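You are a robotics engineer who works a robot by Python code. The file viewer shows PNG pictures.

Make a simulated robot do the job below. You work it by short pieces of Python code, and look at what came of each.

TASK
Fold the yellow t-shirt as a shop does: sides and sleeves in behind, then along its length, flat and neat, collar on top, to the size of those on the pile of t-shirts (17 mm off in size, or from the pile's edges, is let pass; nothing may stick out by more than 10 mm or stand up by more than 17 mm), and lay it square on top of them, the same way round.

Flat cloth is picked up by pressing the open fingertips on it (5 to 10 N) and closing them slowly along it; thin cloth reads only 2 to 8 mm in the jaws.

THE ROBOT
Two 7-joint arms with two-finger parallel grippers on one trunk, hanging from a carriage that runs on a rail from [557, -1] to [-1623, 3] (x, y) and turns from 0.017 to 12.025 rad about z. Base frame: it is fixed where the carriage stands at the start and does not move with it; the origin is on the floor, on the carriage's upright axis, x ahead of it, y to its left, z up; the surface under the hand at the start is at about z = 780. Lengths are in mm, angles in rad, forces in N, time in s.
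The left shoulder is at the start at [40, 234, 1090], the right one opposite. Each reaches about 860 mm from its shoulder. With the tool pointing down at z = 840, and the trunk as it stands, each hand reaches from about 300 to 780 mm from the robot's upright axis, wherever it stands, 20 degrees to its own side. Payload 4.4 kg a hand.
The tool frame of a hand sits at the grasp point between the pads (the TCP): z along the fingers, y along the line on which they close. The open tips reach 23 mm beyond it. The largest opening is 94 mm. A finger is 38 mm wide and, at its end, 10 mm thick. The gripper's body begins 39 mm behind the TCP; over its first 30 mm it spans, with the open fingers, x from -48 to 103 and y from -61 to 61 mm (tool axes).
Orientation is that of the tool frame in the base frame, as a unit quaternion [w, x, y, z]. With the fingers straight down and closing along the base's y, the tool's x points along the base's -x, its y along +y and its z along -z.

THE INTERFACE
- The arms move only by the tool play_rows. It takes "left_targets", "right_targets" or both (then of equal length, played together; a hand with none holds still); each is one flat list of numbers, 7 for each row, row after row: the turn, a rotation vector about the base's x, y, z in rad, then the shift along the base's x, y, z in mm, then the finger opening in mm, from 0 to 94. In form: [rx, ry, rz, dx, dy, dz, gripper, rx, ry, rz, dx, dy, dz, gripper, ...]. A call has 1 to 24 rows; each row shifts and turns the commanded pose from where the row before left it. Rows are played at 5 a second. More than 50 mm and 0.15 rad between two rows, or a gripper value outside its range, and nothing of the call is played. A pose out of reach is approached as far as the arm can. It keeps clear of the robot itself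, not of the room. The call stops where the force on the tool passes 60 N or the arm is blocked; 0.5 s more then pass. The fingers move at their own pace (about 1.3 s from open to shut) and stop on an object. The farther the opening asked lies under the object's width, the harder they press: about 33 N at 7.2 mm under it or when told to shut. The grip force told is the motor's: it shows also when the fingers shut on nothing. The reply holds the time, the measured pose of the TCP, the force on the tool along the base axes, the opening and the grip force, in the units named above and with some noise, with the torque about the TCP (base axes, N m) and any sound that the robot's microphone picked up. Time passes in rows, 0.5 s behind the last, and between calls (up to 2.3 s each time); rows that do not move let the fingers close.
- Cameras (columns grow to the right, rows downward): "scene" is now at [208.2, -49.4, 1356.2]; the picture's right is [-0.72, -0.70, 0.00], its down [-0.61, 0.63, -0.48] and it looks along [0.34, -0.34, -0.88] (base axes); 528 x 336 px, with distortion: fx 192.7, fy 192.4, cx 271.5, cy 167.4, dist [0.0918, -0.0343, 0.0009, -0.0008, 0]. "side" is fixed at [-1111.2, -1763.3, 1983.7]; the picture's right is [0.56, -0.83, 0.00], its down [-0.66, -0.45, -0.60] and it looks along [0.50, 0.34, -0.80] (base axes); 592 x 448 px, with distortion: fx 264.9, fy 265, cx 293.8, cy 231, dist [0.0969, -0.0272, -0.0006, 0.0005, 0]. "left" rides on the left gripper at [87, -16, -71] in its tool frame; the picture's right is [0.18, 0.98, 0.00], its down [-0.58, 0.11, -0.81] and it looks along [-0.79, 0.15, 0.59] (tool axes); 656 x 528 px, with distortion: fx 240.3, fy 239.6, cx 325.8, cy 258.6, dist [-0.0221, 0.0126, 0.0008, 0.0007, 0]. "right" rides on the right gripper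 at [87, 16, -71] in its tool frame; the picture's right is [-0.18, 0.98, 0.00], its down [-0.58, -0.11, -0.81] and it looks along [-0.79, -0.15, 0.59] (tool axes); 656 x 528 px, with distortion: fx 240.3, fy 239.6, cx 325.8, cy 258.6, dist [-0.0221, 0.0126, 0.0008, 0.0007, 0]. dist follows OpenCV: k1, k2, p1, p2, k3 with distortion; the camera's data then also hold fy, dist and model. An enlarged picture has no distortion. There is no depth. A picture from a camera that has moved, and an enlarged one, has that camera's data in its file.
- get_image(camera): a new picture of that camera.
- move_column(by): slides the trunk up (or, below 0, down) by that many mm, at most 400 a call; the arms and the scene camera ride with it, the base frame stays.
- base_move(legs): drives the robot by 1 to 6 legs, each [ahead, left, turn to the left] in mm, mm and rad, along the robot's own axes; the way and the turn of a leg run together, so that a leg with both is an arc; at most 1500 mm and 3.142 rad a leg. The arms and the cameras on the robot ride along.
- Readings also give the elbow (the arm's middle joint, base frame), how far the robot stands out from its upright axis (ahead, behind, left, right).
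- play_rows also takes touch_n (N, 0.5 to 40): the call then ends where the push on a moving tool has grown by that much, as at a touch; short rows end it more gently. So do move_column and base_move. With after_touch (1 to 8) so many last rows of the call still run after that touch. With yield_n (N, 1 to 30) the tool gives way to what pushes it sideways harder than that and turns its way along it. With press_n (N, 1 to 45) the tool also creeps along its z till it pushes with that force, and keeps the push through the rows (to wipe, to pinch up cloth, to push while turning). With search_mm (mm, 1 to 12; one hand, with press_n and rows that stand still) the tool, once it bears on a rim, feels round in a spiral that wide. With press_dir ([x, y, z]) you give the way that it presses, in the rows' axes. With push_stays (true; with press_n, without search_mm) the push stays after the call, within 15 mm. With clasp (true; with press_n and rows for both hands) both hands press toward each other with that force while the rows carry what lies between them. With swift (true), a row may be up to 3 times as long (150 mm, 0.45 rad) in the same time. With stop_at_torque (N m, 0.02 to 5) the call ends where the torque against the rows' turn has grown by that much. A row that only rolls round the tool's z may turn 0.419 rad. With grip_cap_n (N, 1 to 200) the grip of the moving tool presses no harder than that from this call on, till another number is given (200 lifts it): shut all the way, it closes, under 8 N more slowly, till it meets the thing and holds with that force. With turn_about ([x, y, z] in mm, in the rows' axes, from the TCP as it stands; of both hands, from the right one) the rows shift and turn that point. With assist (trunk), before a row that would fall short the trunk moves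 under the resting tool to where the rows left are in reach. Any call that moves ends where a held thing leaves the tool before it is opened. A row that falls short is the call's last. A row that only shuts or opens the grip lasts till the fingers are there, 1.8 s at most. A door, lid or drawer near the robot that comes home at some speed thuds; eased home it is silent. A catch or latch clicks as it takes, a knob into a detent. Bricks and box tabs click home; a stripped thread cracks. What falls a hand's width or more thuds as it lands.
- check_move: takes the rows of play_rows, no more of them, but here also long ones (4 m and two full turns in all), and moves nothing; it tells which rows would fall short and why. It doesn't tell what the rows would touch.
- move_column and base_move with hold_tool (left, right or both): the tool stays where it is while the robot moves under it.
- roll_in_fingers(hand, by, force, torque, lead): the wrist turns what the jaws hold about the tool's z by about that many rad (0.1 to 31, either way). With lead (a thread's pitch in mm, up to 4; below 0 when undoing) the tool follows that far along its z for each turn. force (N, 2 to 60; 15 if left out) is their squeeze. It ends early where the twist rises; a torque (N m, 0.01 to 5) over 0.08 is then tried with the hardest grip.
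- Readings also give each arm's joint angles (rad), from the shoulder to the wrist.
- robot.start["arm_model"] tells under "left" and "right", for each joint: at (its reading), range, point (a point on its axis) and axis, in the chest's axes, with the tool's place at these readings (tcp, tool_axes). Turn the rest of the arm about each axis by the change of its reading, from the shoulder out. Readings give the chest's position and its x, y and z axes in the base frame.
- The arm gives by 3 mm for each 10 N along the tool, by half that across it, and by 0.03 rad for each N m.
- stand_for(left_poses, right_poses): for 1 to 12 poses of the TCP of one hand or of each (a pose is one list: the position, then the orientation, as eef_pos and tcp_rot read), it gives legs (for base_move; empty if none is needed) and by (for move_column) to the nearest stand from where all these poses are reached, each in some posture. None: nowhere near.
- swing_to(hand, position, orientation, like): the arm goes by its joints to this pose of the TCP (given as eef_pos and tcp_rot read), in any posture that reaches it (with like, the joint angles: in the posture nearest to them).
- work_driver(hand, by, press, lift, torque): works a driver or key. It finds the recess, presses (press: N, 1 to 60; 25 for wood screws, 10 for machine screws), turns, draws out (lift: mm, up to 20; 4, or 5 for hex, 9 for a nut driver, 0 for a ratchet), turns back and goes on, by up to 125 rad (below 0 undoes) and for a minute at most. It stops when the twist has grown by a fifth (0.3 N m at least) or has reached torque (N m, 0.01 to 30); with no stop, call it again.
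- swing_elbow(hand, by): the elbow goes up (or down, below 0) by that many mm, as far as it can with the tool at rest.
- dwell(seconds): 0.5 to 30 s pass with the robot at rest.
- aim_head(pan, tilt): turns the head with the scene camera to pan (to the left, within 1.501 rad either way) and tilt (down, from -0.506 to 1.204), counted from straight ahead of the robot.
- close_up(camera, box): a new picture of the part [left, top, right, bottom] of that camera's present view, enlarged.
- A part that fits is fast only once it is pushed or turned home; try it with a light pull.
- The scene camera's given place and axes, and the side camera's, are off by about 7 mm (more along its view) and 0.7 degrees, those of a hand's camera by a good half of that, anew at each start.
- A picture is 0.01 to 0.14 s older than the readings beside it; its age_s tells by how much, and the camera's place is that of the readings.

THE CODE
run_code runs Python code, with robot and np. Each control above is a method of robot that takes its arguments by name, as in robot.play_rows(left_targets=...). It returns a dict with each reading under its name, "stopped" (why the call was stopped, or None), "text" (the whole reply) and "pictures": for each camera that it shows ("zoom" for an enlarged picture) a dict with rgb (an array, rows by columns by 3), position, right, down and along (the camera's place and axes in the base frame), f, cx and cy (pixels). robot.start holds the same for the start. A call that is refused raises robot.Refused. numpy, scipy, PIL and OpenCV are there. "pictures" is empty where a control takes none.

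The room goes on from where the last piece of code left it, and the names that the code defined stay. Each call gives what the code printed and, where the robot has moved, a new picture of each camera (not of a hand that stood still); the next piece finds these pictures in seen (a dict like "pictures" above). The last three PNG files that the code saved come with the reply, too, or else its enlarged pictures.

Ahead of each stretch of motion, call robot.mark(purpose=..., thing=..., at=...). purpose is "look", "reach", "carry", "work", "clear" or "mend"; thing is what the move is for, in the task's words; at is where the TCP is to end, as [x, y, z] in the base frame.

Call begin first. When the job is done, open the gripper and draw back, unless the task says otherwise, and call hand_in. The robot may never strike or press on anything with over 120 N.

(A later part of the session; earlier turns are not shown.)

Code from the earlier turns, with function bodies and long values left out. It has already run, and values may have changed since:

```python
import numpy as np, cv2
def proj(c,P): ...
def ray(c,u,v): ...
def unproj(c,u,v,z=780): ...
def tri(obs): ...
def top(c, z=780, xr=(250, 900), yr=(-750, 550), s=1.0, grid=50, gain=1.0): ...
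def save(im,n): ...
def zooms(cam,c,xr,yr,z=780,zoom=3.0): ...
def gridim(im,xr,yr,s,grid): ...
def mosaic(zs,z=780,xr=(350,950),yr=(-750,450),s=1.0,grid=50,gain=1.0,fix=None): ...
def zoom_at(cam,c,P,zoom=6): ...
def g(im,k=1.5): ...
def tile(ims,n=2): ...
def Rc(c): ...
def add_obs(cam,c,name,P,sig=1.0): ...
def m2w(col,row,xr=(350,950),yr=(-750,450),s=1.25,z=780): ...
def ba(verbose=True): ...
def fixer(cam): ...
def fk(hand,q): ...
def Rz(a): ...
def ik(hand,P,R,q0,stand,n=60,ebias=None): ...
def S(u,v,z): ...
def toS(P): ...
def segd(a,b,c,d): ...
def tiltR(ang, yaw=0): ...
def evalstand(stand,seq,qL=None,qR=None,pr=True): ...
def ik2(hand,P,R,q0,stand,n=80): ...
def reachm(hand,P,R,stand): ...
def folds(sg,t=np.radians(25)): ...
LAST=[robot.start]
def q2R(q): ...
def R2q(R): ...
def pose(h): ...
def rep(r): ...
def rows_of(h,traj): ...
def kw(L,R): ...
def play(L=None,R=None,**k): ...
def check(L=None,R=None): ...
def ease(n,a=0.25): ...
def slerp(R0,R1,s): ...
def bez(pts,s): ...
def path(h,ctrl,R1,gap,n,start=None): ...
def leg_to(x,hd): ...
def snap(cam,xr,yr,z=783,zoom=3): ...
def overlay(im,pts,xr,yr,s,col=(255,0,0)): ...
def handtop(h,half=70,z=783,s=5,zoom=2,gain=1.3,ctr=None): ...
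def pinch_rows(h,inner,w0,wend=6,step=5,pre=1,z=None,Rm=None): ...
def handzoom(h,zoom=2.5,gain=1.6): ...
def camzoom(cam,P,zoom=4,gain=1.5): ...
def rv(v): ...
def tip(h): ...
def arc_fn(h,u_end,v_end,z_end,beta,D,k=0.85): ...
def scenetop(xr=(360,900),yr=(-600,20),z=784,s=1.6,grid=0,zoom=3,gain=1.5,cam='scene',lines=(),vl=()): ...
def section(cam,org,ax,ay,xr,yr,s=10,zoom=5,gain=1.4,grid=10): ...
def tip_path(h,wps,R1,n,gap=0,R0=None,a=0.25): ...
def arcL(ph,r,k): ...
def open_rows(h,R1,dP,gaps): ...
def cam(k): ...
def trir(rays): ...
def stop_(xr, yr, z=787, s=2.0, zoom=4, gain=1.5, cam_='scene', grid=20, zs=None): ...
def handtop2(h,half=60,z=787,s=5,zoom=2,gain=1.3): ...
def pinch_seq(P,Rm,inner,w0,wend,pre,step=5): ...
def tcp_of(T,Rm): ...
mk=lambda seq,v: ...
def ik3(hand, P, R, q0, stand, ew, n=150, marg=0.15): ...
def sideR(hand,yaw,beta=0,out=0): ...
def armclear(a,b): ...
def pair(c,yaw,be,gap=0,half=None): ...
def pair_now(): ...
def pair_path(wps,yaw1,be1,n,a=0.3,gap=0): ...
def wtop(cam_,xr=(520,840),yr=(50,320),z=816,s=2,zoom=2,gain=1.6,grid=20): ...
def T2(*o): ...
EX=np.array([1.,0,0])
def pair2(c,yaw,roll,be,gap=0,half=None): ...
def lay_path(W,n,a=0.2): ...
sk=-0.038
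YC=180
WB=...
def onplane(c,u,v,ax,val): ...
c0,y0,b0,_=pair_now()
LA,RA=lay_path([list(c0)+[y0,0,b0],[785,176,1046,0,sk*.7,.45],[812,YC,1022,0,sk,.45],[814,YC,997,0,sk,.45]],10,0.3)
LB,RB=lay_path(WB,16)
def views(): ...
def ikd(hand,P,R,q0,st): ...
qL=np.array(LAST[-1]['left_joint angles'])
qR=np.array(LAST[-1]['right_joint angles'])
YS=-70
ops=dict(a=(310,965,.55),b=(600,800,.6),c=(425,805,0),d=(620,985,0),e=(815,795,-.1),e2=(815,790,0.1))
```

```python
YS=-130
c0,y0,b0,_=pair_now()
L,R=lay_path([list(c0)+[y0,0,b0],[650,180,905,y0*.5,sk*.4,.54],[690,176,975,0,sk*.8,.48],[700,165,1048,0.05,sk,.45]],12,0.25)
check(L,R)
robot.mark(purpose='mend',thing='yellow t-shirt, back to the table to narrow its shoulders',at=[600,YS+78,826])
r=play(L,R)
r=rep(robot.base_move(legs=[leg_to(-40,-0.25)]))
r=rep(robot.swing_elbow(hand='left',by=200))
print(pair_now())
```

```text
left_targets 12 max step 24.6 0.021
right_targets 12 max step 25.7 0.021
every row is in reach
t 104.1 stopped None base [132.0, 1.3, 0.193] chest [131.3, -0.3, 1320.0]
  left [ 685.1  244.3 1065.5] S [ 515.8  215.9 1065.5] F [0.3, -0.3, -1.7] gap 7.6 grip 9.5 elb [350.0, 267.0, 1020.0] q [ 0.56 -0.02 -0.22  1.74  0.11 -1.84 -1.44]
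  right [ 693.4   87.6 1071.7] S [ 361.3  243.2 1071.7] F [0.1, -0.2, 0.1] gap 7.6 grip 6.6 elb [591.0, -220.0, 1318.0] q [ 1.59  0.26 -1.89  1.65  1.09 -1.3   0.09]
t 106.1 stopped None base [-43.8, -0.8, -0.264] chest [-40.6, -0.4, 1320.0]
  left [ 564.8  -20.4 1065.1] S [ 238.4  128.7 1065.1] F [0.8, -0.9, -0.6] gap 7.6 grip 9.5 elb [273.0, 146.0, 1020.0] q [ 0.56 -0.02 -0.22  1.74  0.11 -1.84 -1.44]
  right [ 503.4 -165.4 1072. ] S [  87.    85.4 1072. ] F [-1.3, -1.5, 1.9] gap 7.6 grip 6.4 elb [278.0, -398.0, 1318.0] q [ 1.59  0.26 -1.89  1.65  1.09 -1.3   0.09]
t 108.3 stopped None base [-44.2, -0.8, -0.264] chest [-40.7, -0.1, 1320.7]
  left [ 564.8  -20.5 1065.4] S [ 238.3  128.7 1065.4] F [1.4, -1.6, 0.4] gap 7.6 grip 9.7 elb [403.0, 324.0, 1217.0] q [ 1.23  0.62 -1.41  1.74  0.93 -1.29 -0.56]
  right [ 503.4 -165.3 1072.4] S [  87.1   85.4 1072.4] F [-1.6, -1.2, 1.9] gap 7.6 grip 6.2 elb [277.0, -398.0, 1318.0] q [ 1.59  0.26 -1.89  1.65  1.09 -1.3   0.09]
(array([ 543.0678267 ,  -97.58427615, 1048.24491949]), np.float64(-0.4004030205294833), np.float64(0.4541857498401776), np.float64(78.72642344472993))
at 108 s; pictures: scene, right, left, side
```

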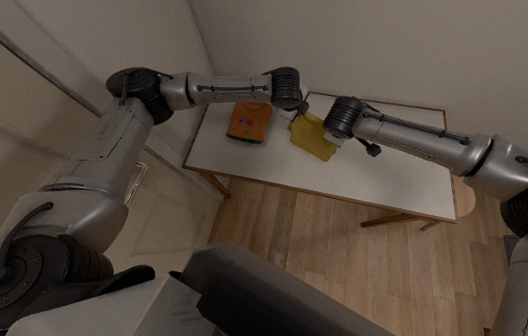

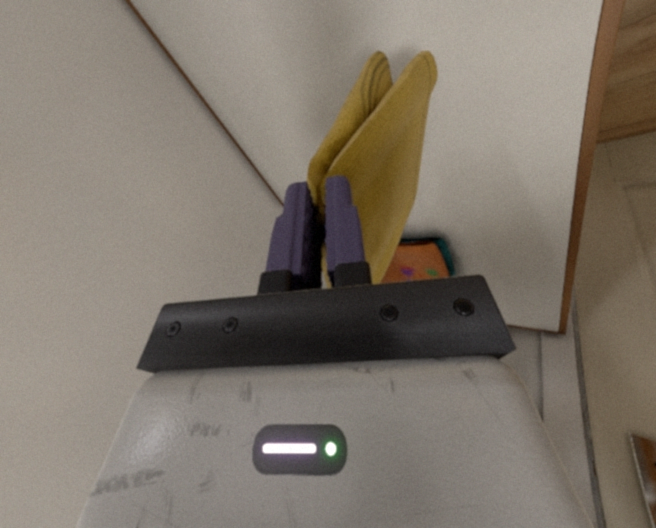

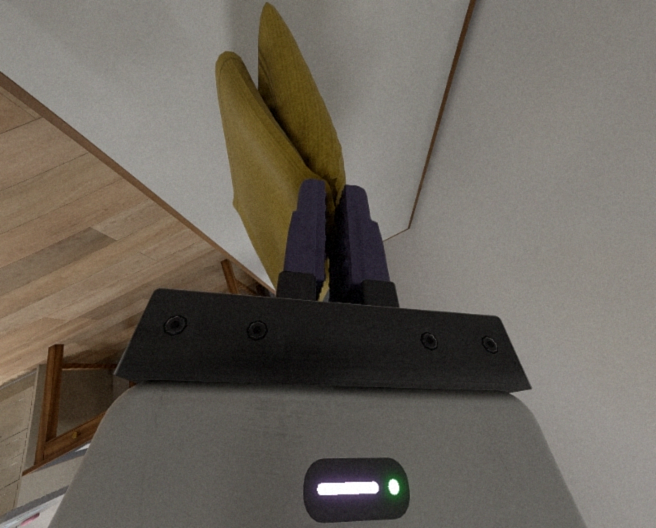

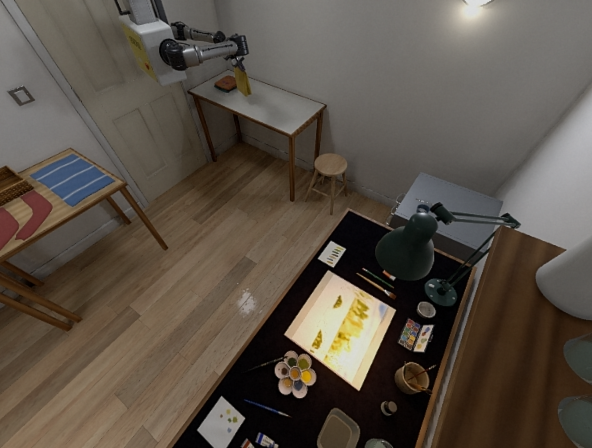

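```python
def simelb(L,R,every=3):
    r_=LAST[-1]; qL=np.array(r_['left_joint angles']);qR=np.array(r_['right_joint angles']);st=(r_['chest position'][0],r_['robot x, y, heading'][2],r_['chest position'][2])
    for i,(l,rr) in enumerate(zip(L,R)):
        qL,e1,p1=ik('left',l[0],l[1],qL,st);qR,e2,p2=ik('right',rr[0],rr[1],qR,st)
        if i%every==every-1 or i==len(L)-1: print(i,round(e1),round(e2),p1[3].round(),p2[3].round(),qL.round(2),qR.round(2))
c0,y0,b0,_=pair_now()
LA,RA=lay_path([list(c0)+[y0,0,b0],[420,-120,1030,y0*.4,sk,.42],[335,YS,1005,0,sk,.35],[316,YS,966,0,sk,.3]],12,0.25)
LB,RB=lay_path([[316,YS,966,0,sk,.3],[400,YS,963,0,sk,.3],[470,YS,908,-sk*.3,sk*.7,.35],[540,YS,850,-sk*.7,sk*.3,.43],[585,YS,818,-sk,0,.5],[606,YS,808,-sk,0,.5]],12)
check(LA+LB,RA+RB);simelb(LA+LB,RA+RB)
```

```text
left_targets 24 max step 35.9 0.064
right_targets 24 max step 37.1 0.064
every row is in reach
2 0 0 [ 402.  319. 1209.] [ 259. -430. 1319.] [ 1.2   0.61 -1.43  1.9   0.85 -1.43 -0.32] [ 1.59  0.36 -1.91  1.82  1.04 -1.27  0.09]
5 0 0 [ 397.  299. 1179.] [ 232. -469. 1318.] [ 1.13  0.55 -1.46  2.11  0.76 -1.64  0.04] [ 1.6   0.48 -1.97  2.06  0.96 -1.25  0.06]
8 0 0 [ 384.  260. 1137.] [ 208. -497. 1308.] [ 1.02  0.43 -1.5   2.23  0.72 -1.84  0.36] [ 1.58  0.58 -2.04  2.24  0.89 -1.22  0.01]
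11 0 0 [ 369.  263. 1114.] [ 208. -494. 1282.] [ 0.95  0.43 -1.55  2.2   0.67 -1.79  0.37] [ 1.5   0.57 -2.09  2.22  0.84 -1.21  0.03]
14 0 0 [ 380.  279. 1136.] [ 226. -475. 1289.] [ 1.    0.48 -1.5   2.05  0.73 -1.66  0.22] [ 1.52  0.5  -2.06  2.    0.97 -1.11 -0.13]
17 0 0 [ 378.  274. 1132.] [ 248. -436. 1252.] [ 0.99  0.46 -1.52  1.76  0.67 -1.45  0.06] [ 1.42  0.38 -2.05  1.63  0.98 -0.94 -0.29]
20 0 0 [ 373.  243. 1117.] [ 262. -379. 1198.] [ 0.97  0.38 -1.55  1.39  0.58 -1.23 -0.04] [ 1.27  0.21 -2.05  1.18  0.99 -0.71 -0.47]
23 0 0 [ 370.  203. 1109.] [ 266. -305. 1154.] [ 0.96  0.27 -1.55  1.07  0.56 -1.04 -0.13] [ 1.14  0.02 -2.    0.68  1.23 -0.54 -0.84]
at 109 s; pictures: scene, side
```

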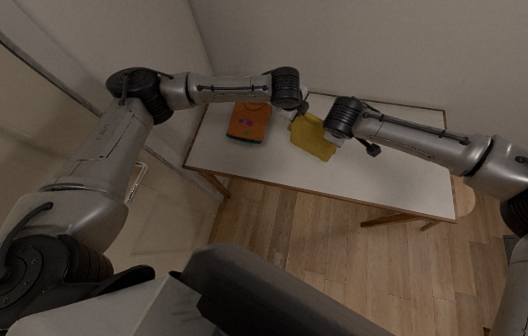

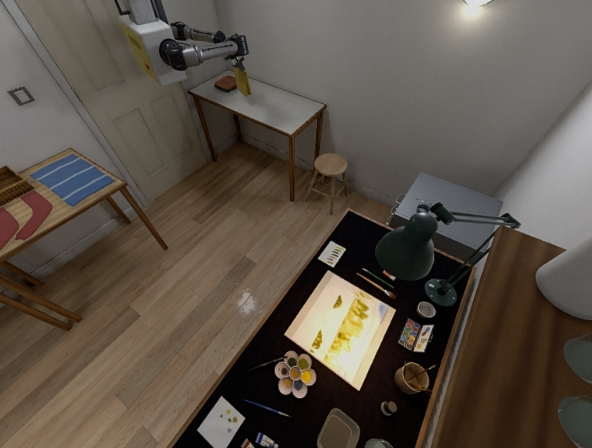

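```python
LB,RB=lay_path([[316,YS,966,0,sk,.3],[400,YS,963,0,sk,.3],[470,YS,908,-sk*.3,sk*.7,.35],[540,YS,850,-sk*.7,sk*.3,.43],[585,YS,818,-sk,0,.5],[604,YS,810,-sk,0,.5]],18)
r=play(LA,RA)
sA=camzoom('side',[350,YS,860],6,1.5)
r=play(LB,RB)
save(tile([handzoom('left',1.0,1.5),handzoom('right',1.0),sA,camzoom('side',[500,YS,800],6,1.5)]),'a.png')
save(wtop('scene',xr=(350,680),yr=(YS-150,YS+150),z=795,s=3,zoom=6,gain=1.6),'b.png')
```

```text
t 111.8 stopped None base [-44.2, -0.8, -0.264] chest [-40.8, -0.2, 1319.2]
  left [308.9 -50.3 984.5] S [ 177.6 -121.7  984.5] F [-0.6, 0.1, 0.0] gap 7.6 grip 9.3 elb [378.0, 262.0, 1128.0] q [ 1.    0.43 -1.6   2.2   0.7  -1.74  0.41]
  right [ 308.8 -207.7  990.5] S [  21.3 -102.6  990.5] F [-0.6, 0.3, 2.2] gap 7.4 grip 6.3 elb [208.0, -495.0, 1279.0] q [ 1.49  0.57 -2.08  2.22  0.84 -1.22  0.02]
t 116.7 stopped None base [-44.2, -0.8, -0.264] chest [-40.9, -0.2, 1320.0]
  left [589.8 -51.9 830.6] S [210.2 157.4 830.6] F [-0.2, 1.5, 0.2] gap 7.6 grip 10.0 elb [372.0, 204.0, 1115.0] q [ 0.98  0.27 -1.6   1.08  0.58 -1.04 -0.1 ]
  right [ 596.8 -208.   830.5] S [ 56.1 183.3 830.5] F [-1.2, 0.5, 1.6] gap 7.6 grip 6.7 elb [266.0, -313.0, 1153.0] q [ 1.14  0.05 -1.97  0.72  1.18 -0.56 -0.81]
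at 117 s; pictures: scene, right, left, side, a.png, b.png
```

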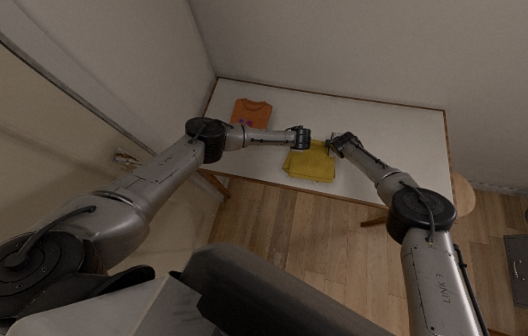

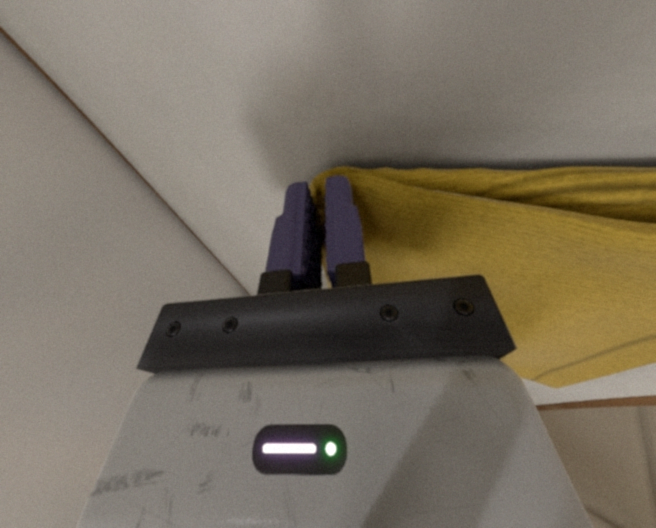

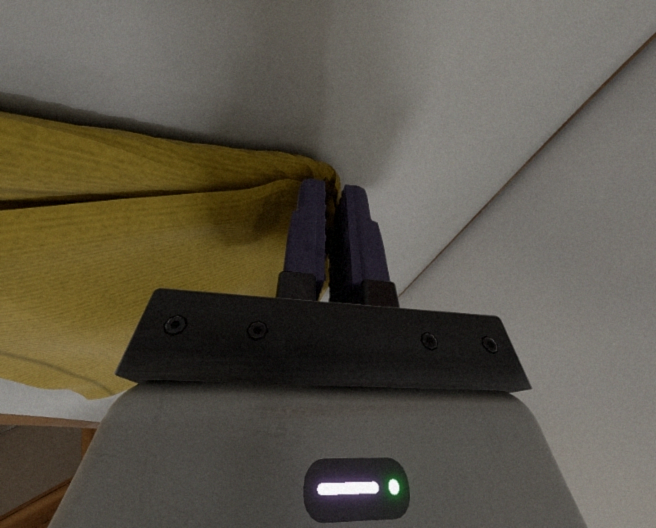

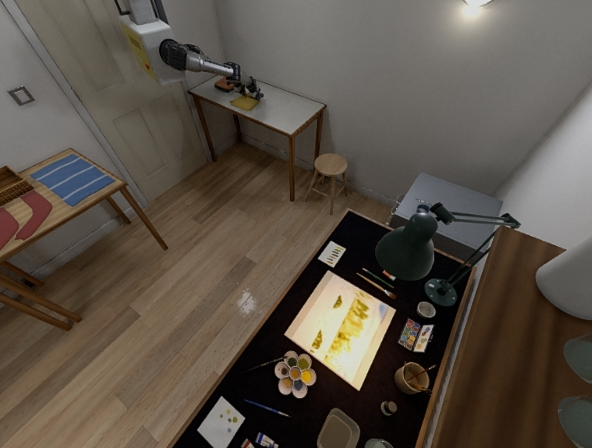

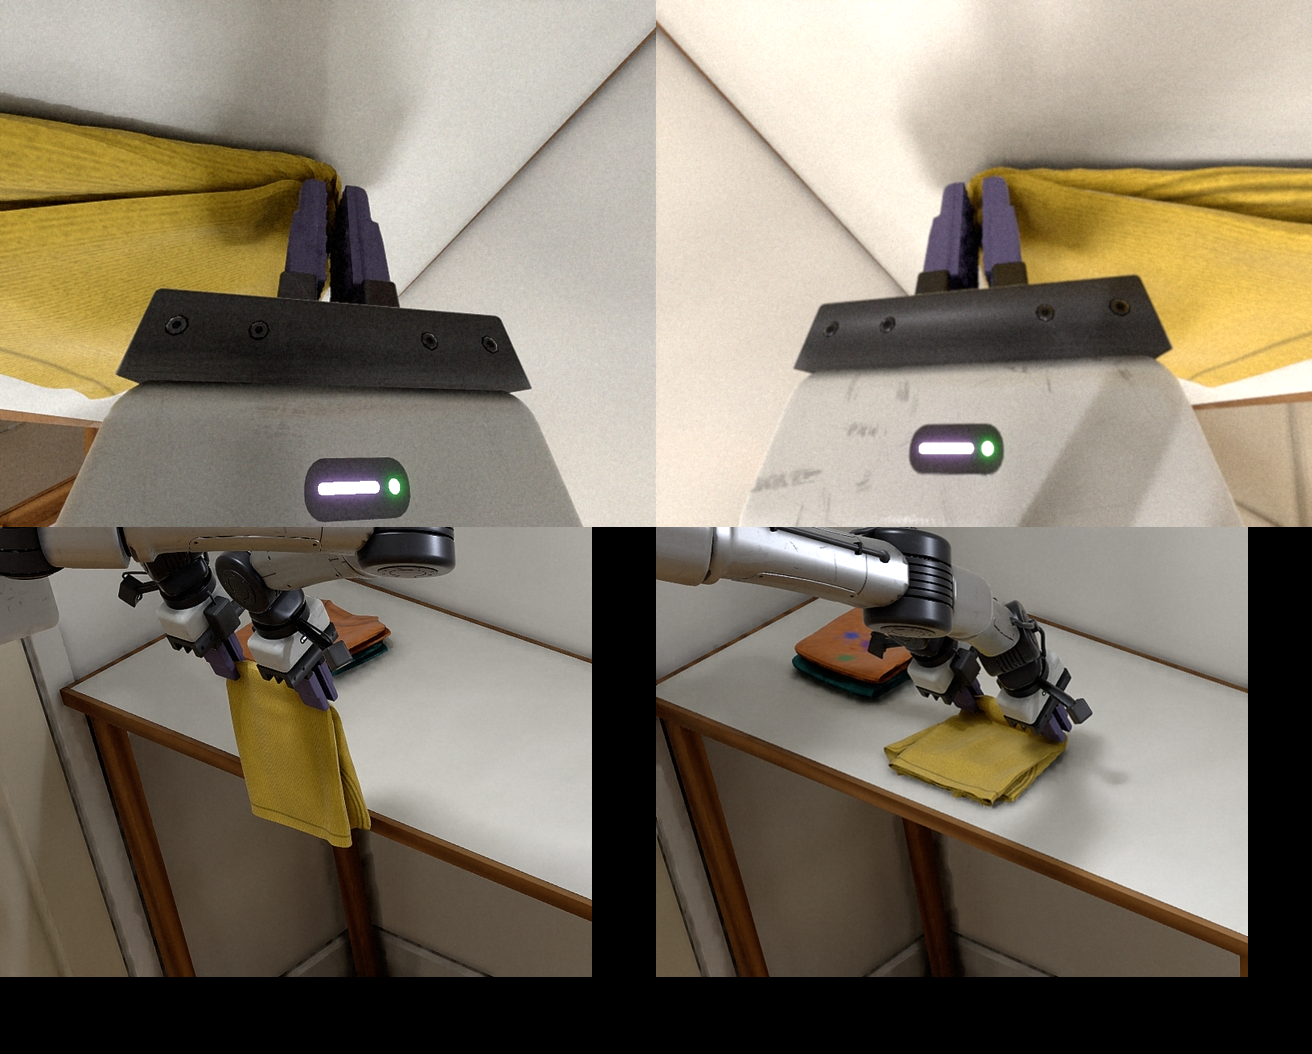

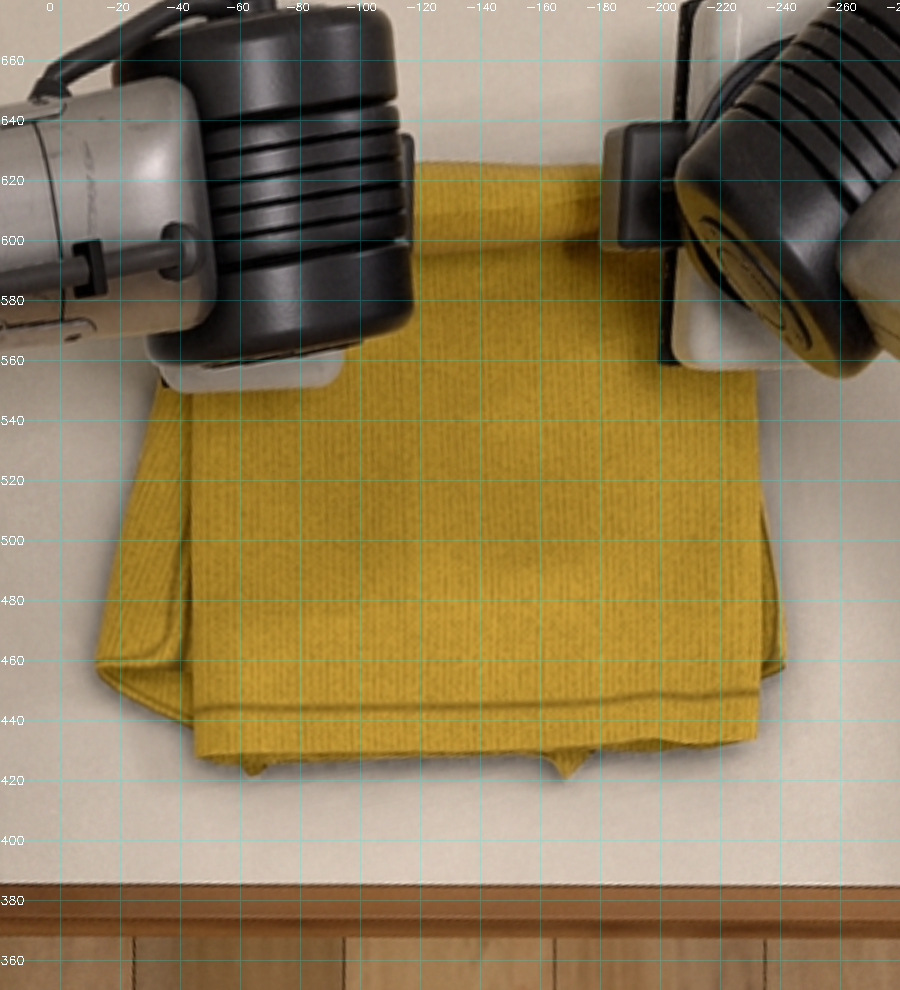

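```python
def setgap(T,gaps): return [(p,Rm,gaps[min(i,len(gaps)-1)]) for i,(p,Rm,_) in enumerate(T)]
c0,y0,b0,_=pair_now()
L0=[pair2(c0+[1*i,0,2*i],y0,0,b0-0.03*i,gp) for i,gp in enumerate((20,40,40))]
HALF=82
L,R=lay_path([list(c0+[2,0,4])+[y0,0,b0-0.06],[600,YS,850,y0,0,.35],[530,YS-5,865,0,0,.15],[446,YS-8,840,0,0,0]],10,0.25)
L=[p[0] for p in L0]+setgap(L,[40]);R=[p[1] for p in L0]+setgap(R,[40])
robot.mark(purpose='mend',thing='yellow t-shirt, take the hem corners to open it',at=[446,YS+74,830])
r=play(L,R)
r=rep(robot.base_move(legs=[leg_to(250,-0.25)],hold_tool='both'))
save(tile([handzoom('left',1.8,1.7),handzoom('right',1.8),camzoom('side',[450,YS,800],6,1.5),camzoom('scene',[480,YS,800],4,1.6)]),'a.png')
```

```text
t 119.9 stopped None base [-44.2, -0.8, -0.264] chest [-40.7, -0.2, 1319.8]
  left [445.8 -55.6 863.1] S [189.   14.9 863.1] F [1.0, -1.5, -0.7] gap 39.6 grip 0.0 elb [372.0, 249.0, 1117.0] q [ 0.97  0.39 -1.54  1.49  1.01 -1.34 -0.15]
  right [ 446.6 -220.6  862.7] S [ 25.3  35.8 862.7] F [-0.8, 0.6, 1.0] gap 40.5 grip 0.1 elb [251.0, -411.0, 1207.0] q [ 1.29  0.31 -2.03  1.34  1.4  -0.99 -0.69]
t 126.7 stopped None base [255.1, 0.9, -0.249] chest [253.9, -0.3, 1319.7]
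  left [446.5 -56.8 862.8] S [187.9  15.7 862.8] F [0.5, 0.2, 0.2] gap 39.6 grip 0.0 elb [591.0, 236.0, 1031.0] q [ 0.69  0.29 -1.76  2.07  0.62 -1.63  0.5 ]
  right [ 445.7 -221.5  863. ] S [ 24.3  35.  863. ] F [0.4, 0.3, 1.1] gap 40.5 grip 0.0 elb [453.0, -510.0, 1180.0] q [ 1.17  0.66 -2.25  2.24  0.67 -1.15  0.09]
at 127 s; pictures: scene, right, left, side, a.png
```

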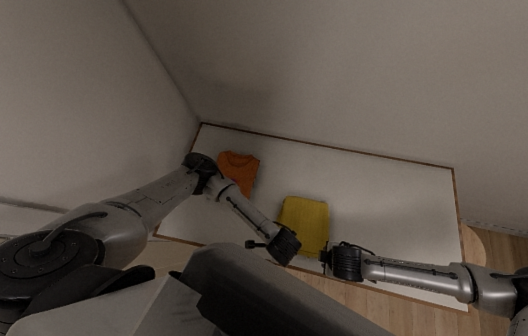

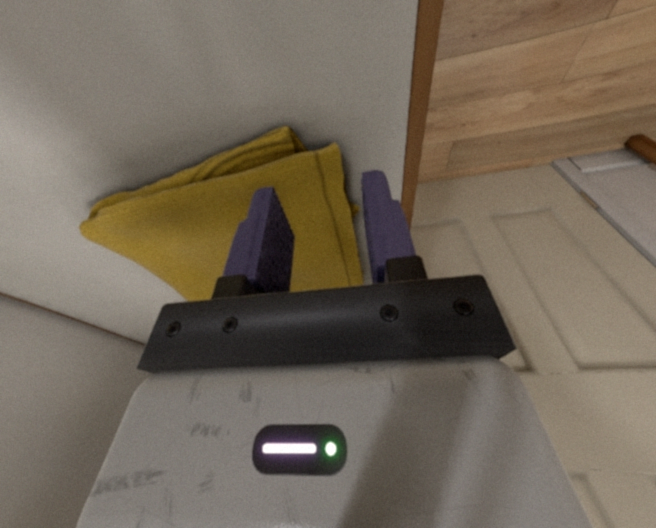

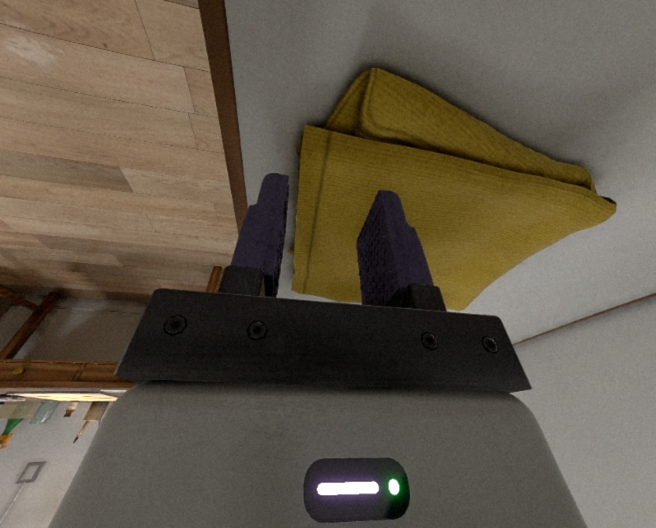

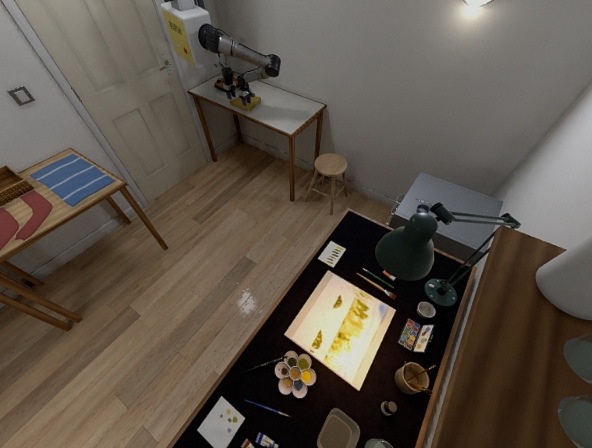

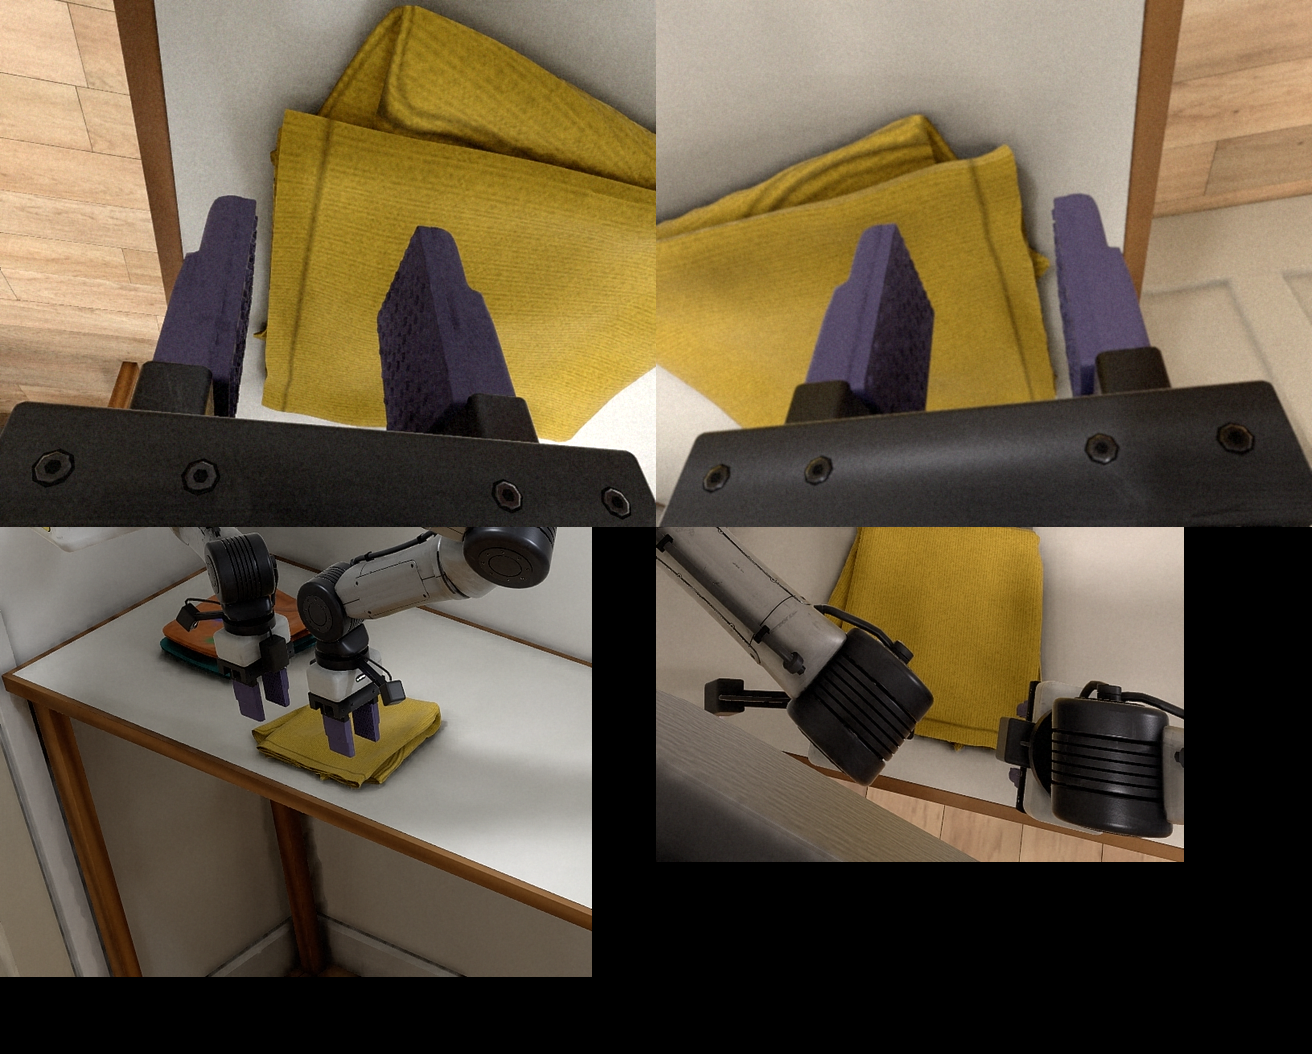

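```python
cl,cr,cs_=cam('left'),cam('right'),cam('scene')
print(cl['position'],cr['position'],cs_['position'])
a=wtop('left',xr=(400,520),yr=(-260,10),z=795,s=4,zoom=3,gain=1.8,grid=10);b=wtop('right',xr=(400,520),yr=(-260,10),z=795,s=4,zoom=3,gain=1.6,grid=10)
save(tile([a,b],1),'a.png')
print('hem R',T2((cl,292,289),(cr,337,143)),'collar tip R',T2((cl,287,249),(cr,360,208)))
sd=camzoom('side',[450,YS,800],6,1.6); save(cv2.resize(sd[150:290,230:460],None,fx=5,fy=5,interpolation=cv2.INTER_CUBIC),'b.png')
```

```text
[426.75816324  27.99893394 931.14107023] [ 428.9935804  -307.89978973  936.92171698] [ 449.5409887   -29.07390144 1583.5745356 ]
hem R (array([ 432.53189975, -229.92403824,  789.50368259]), [2.6, 2.6]) collar tip R (array([ 422.53002043, -164.52642813,  780.33216229]), [2.1, 2.1])
at 127 s; pictures: a.png, b.png
```

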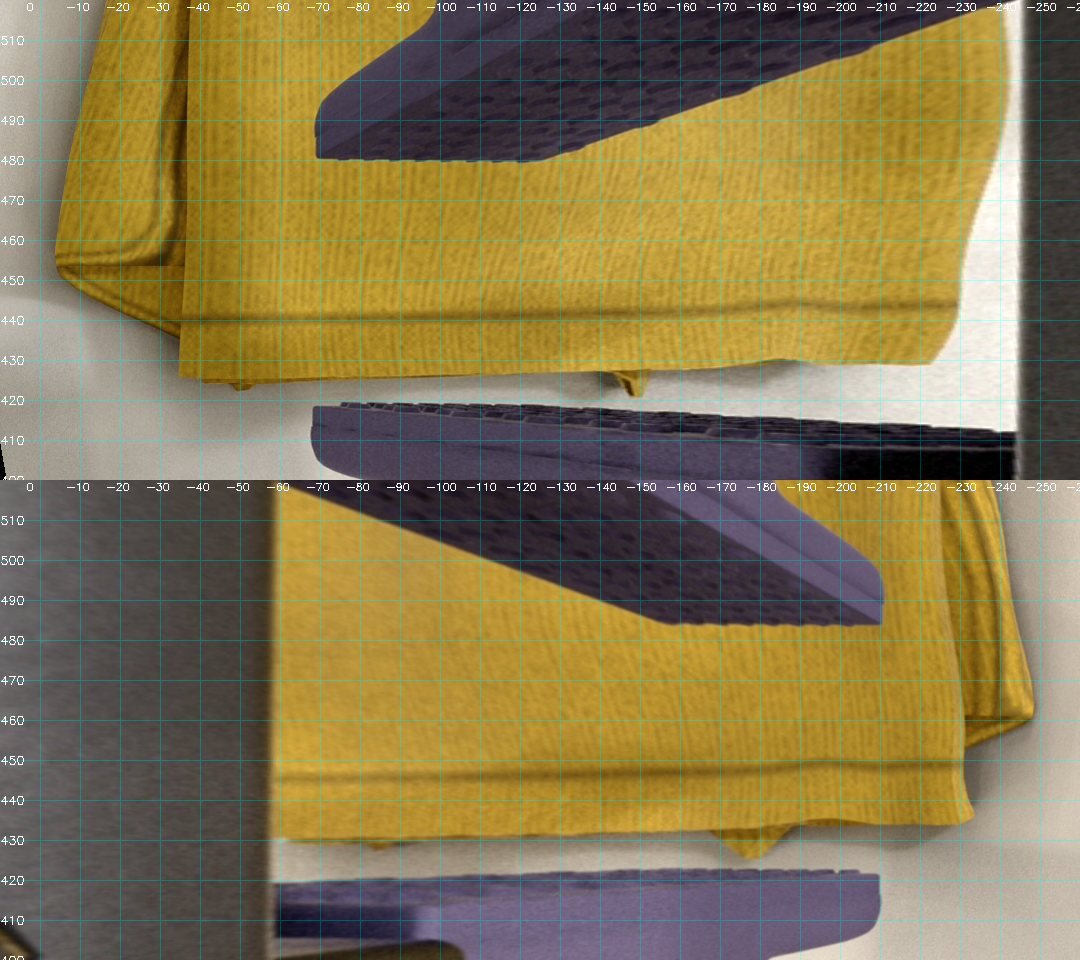

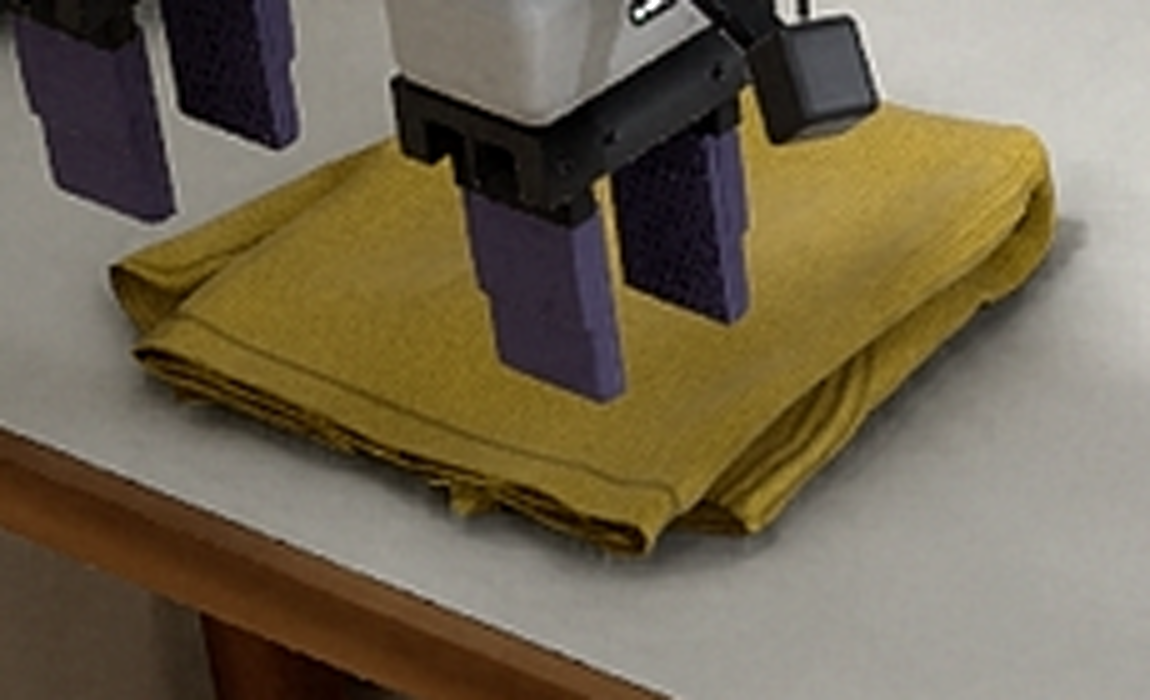

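```python
W4=36
RL4=sideR('left',0.0,0.04);RR4=sideR('right',0.0,0.04)
TL=np.array([441.,-51,789.5]);TR=np.array([446.,-220,789.])
L=tip_path('left',[TL+[0,0,20],TL],RL4,7,gap=W4);R=tip_path('right',[TR+[0,0,20],TR],RR4,7,gap=W4)
r=play(L,R)
def look2(P=None,zh=2.2):
    P=(tip('left')+tip('right'))/2 if P is None else P
    sd=camzoom('side',P,6,1.6)
    save(tile([handzoom('left',zh,1.8),handzoom('right',zh),cv2.resize(sd[110:340,150:440],None,fx=2.2,fy=2.2,interpolation=cv2.INTER_CUBIC),camzoom('scene',P,4,1.6)]),'a.png')
look2()
```

```text
t 128.9 stopped None base [255.1, 0.9, -0.249] chest [254.0, -0.5, 1319.5]
  left [439.9 -51.3 812.8] S [192.5   8.5 812.8] F [0.7, 1.3, 0.4] gap 35.6 grip 0.1 elb [573.0, 242.0, 1018.0] q [ 0.63  0.29 -1.82  1.96  0.5  -1.54  0.5 ]
  right [ 444.6 -220.4  812.2] S [ 25.3  33.7 812.2] F [-2.4, -0.6, 3.8] gap 36.5 grip 0.3 elb [433.0, -502.0, 1140.0] q [ 1.02  0.65 -2.21  2.11  0.54 -1.12  0.06]
at 129 s; pictures: scene, right, left, side, a.png
```

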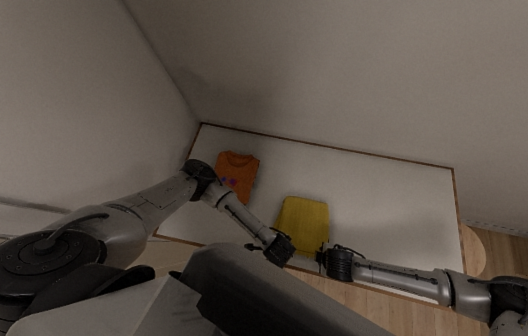

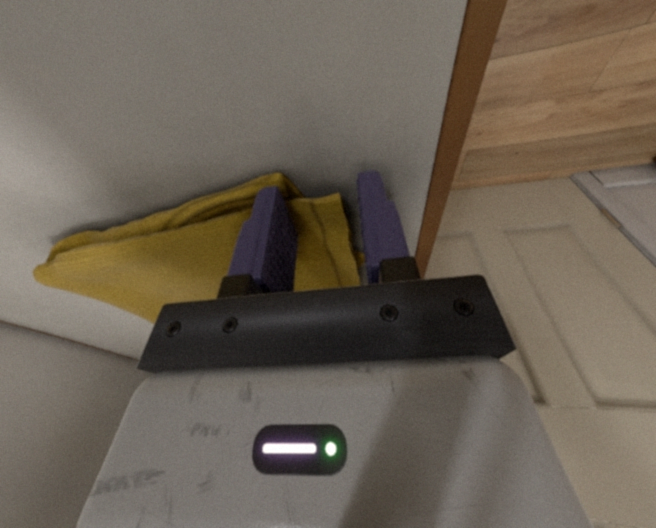

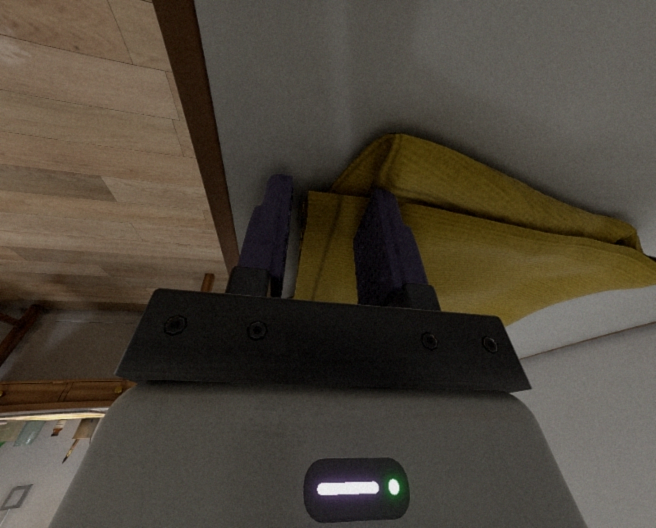

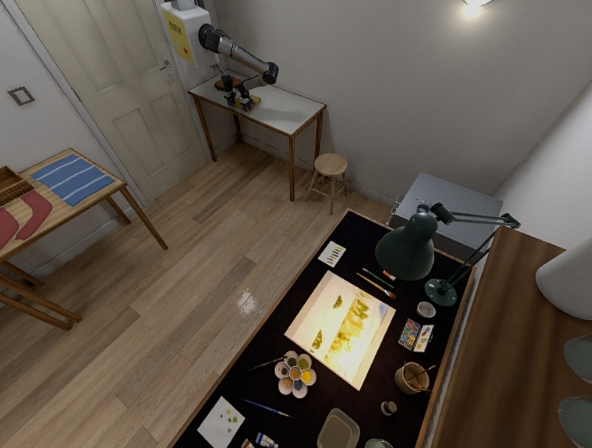

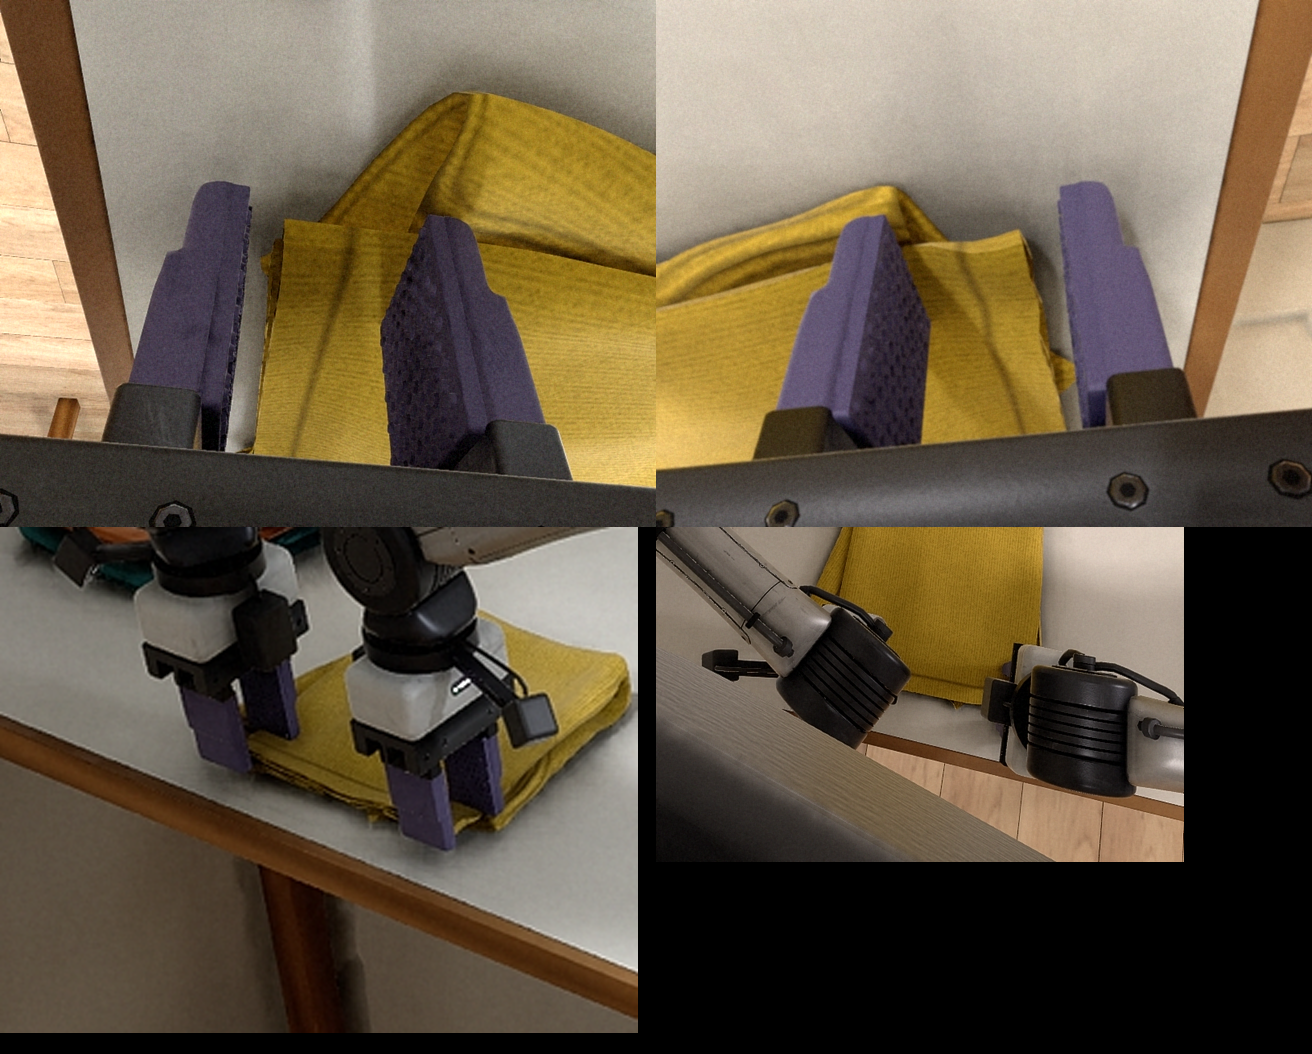

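```python
PL=tcp_of([441,-51,787.7],RL4);PR=tcp_of([446,-220,788.3],RR4)
L=pinch_seq(PL,RL4,EX,W4,5,2,step=4);R=pinch_seq(PR,RR4,EX,W4,5,2,step=4)
r=play(L,R)
look2()
```

```text
t 131.4 stopped None base [255.1, 0.9, -0.249] chest [253.9, -0.6, 1319.5]
  left [456.1 -50.8 811. ] S [195.   24.5 811. ] F [0.1, -1.1, 2.0] gap 4.7 grip 33.4 elb [579.0, 246.0, 1022.0] q [ 0.64  0.31 -1.8   1.94  0.52 -1.52  0.47]
  right [ 460.5 -220.8  811.4] S [ 26.8  49.6 811.4] F [-1.4, 0.2, 2.3] gap 4.0 grip 33.1 elb [440.0, -499.0, 1144.0] q [ 1.04  0.64 -2.19  2.08  0.59 -1.1   0.03]
at 131 s; pictures: scene, right, left, side, a.png
```

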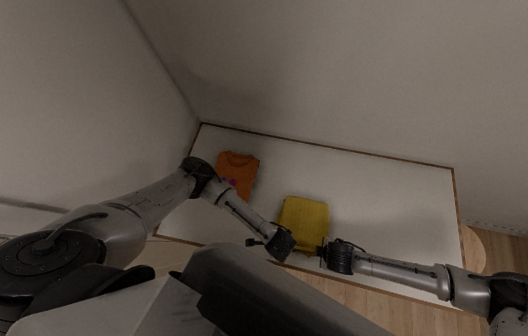

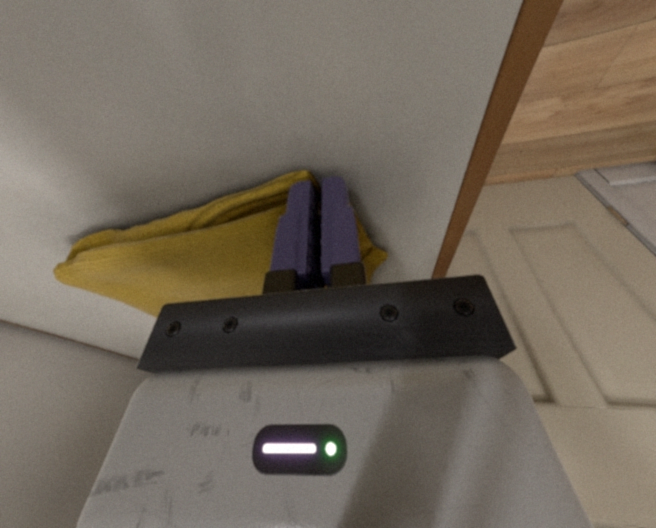

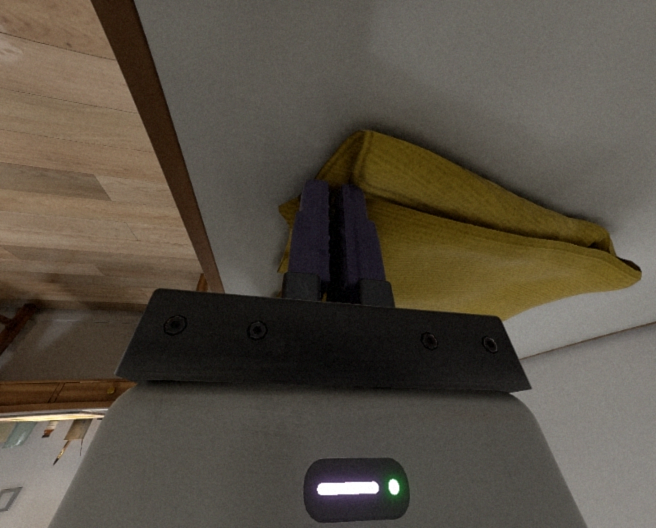

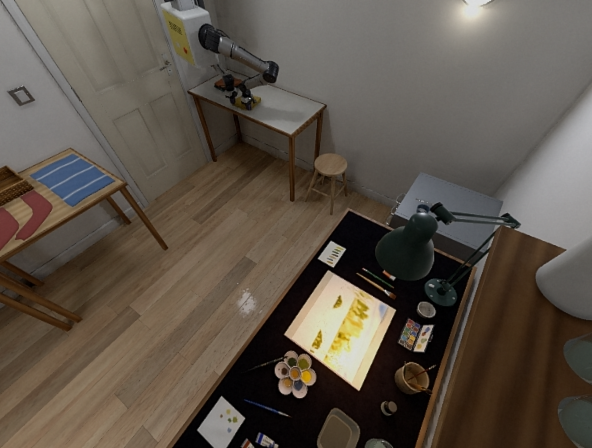

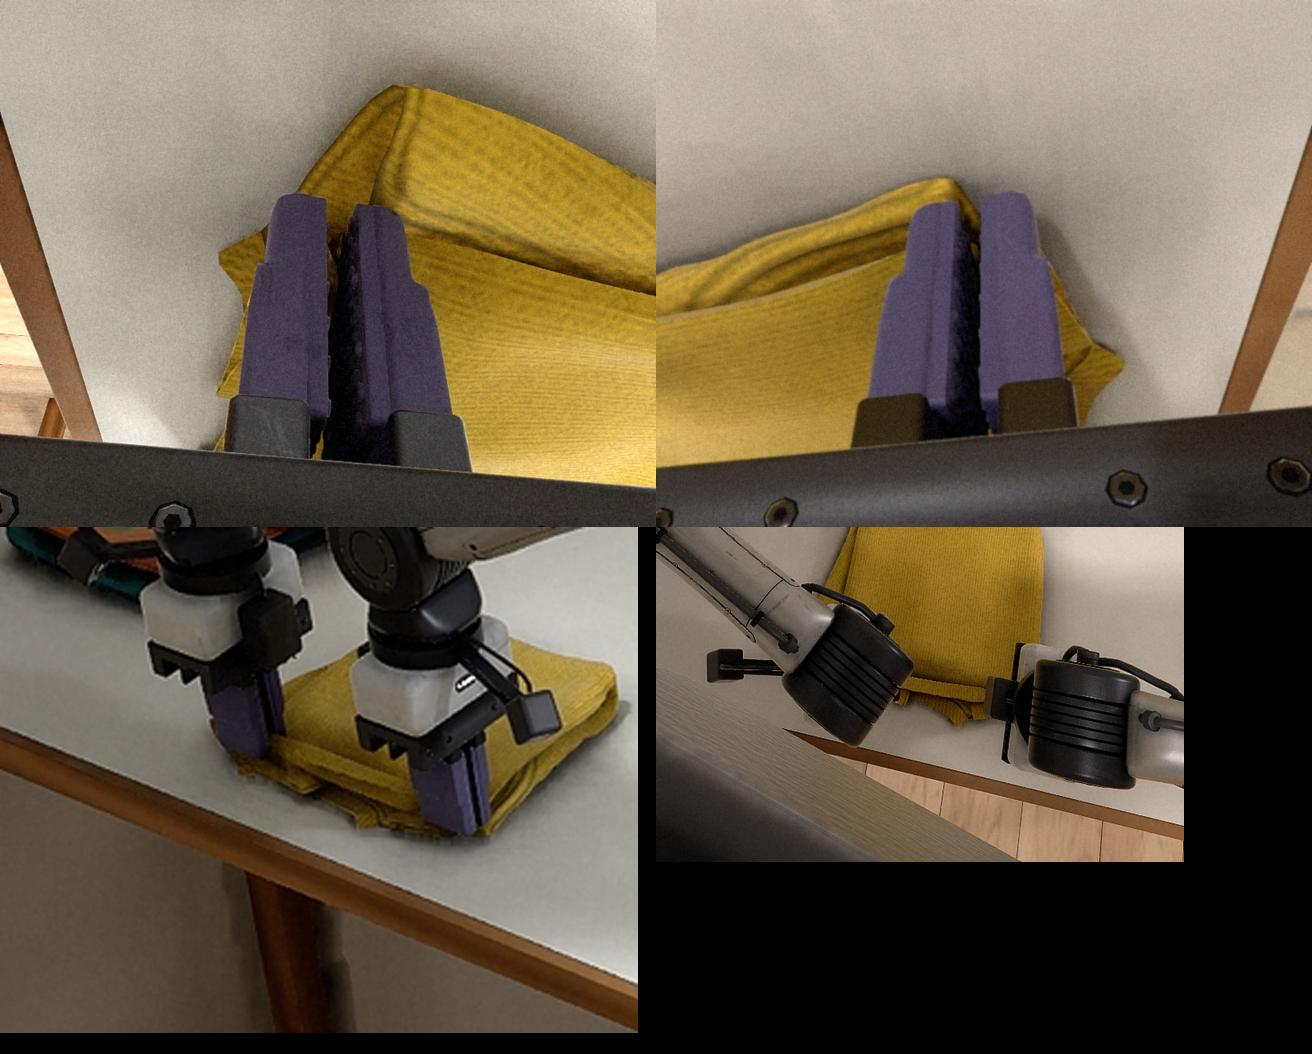

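```python
def both_path(dW,dR=None,n=10,a=0.25,gap=0):
    out=[]
    for h in('left','right'):
        t0=tip(h);R0=pose(h)[1]
        out.append(tip_path(h,[t0+np.asarray(d,float) for d in dW],R0 if dR is None else dR@R0,n,gap=gap,a=a))
    return out
L,R=both_path([(10,0,35),(45,0,90)],n=8)
robot.mark(purpose='mend',thing='yellow t-shirt, open the hem half',at=[800,-51,815])
r=play(L,R)
look2(P=[500,YS,830],zh=1.3)
```

```text
t 133.5 stopped None base [255.1, 0.9, -0.249] chest [253.9, -0.4, 1320.2]
  left [501.3 -51.  900.7] S [200.3  69.4 900.7] F [0.2, -0.4, -1.2] gap 4.7 grip 33.2 elb [622.0, 250.0, 1062.0] q [ 0.79  0.35 -1.68  2.12  0.71 -1.66  0.46]
  right [ 504.9 -219.9  900.9] S [ 33.1  93.5 900.9] F [-0.5, 0.6, 1.5] gap 4.0 grip 33.1 elb [464.0, -512.0, 1205.0] q [ 1.25  0.66 -2.13  2.22  0.82 -1.18 -0.02]
at 133 s; pictures: scene, right, left, side, a.png
```

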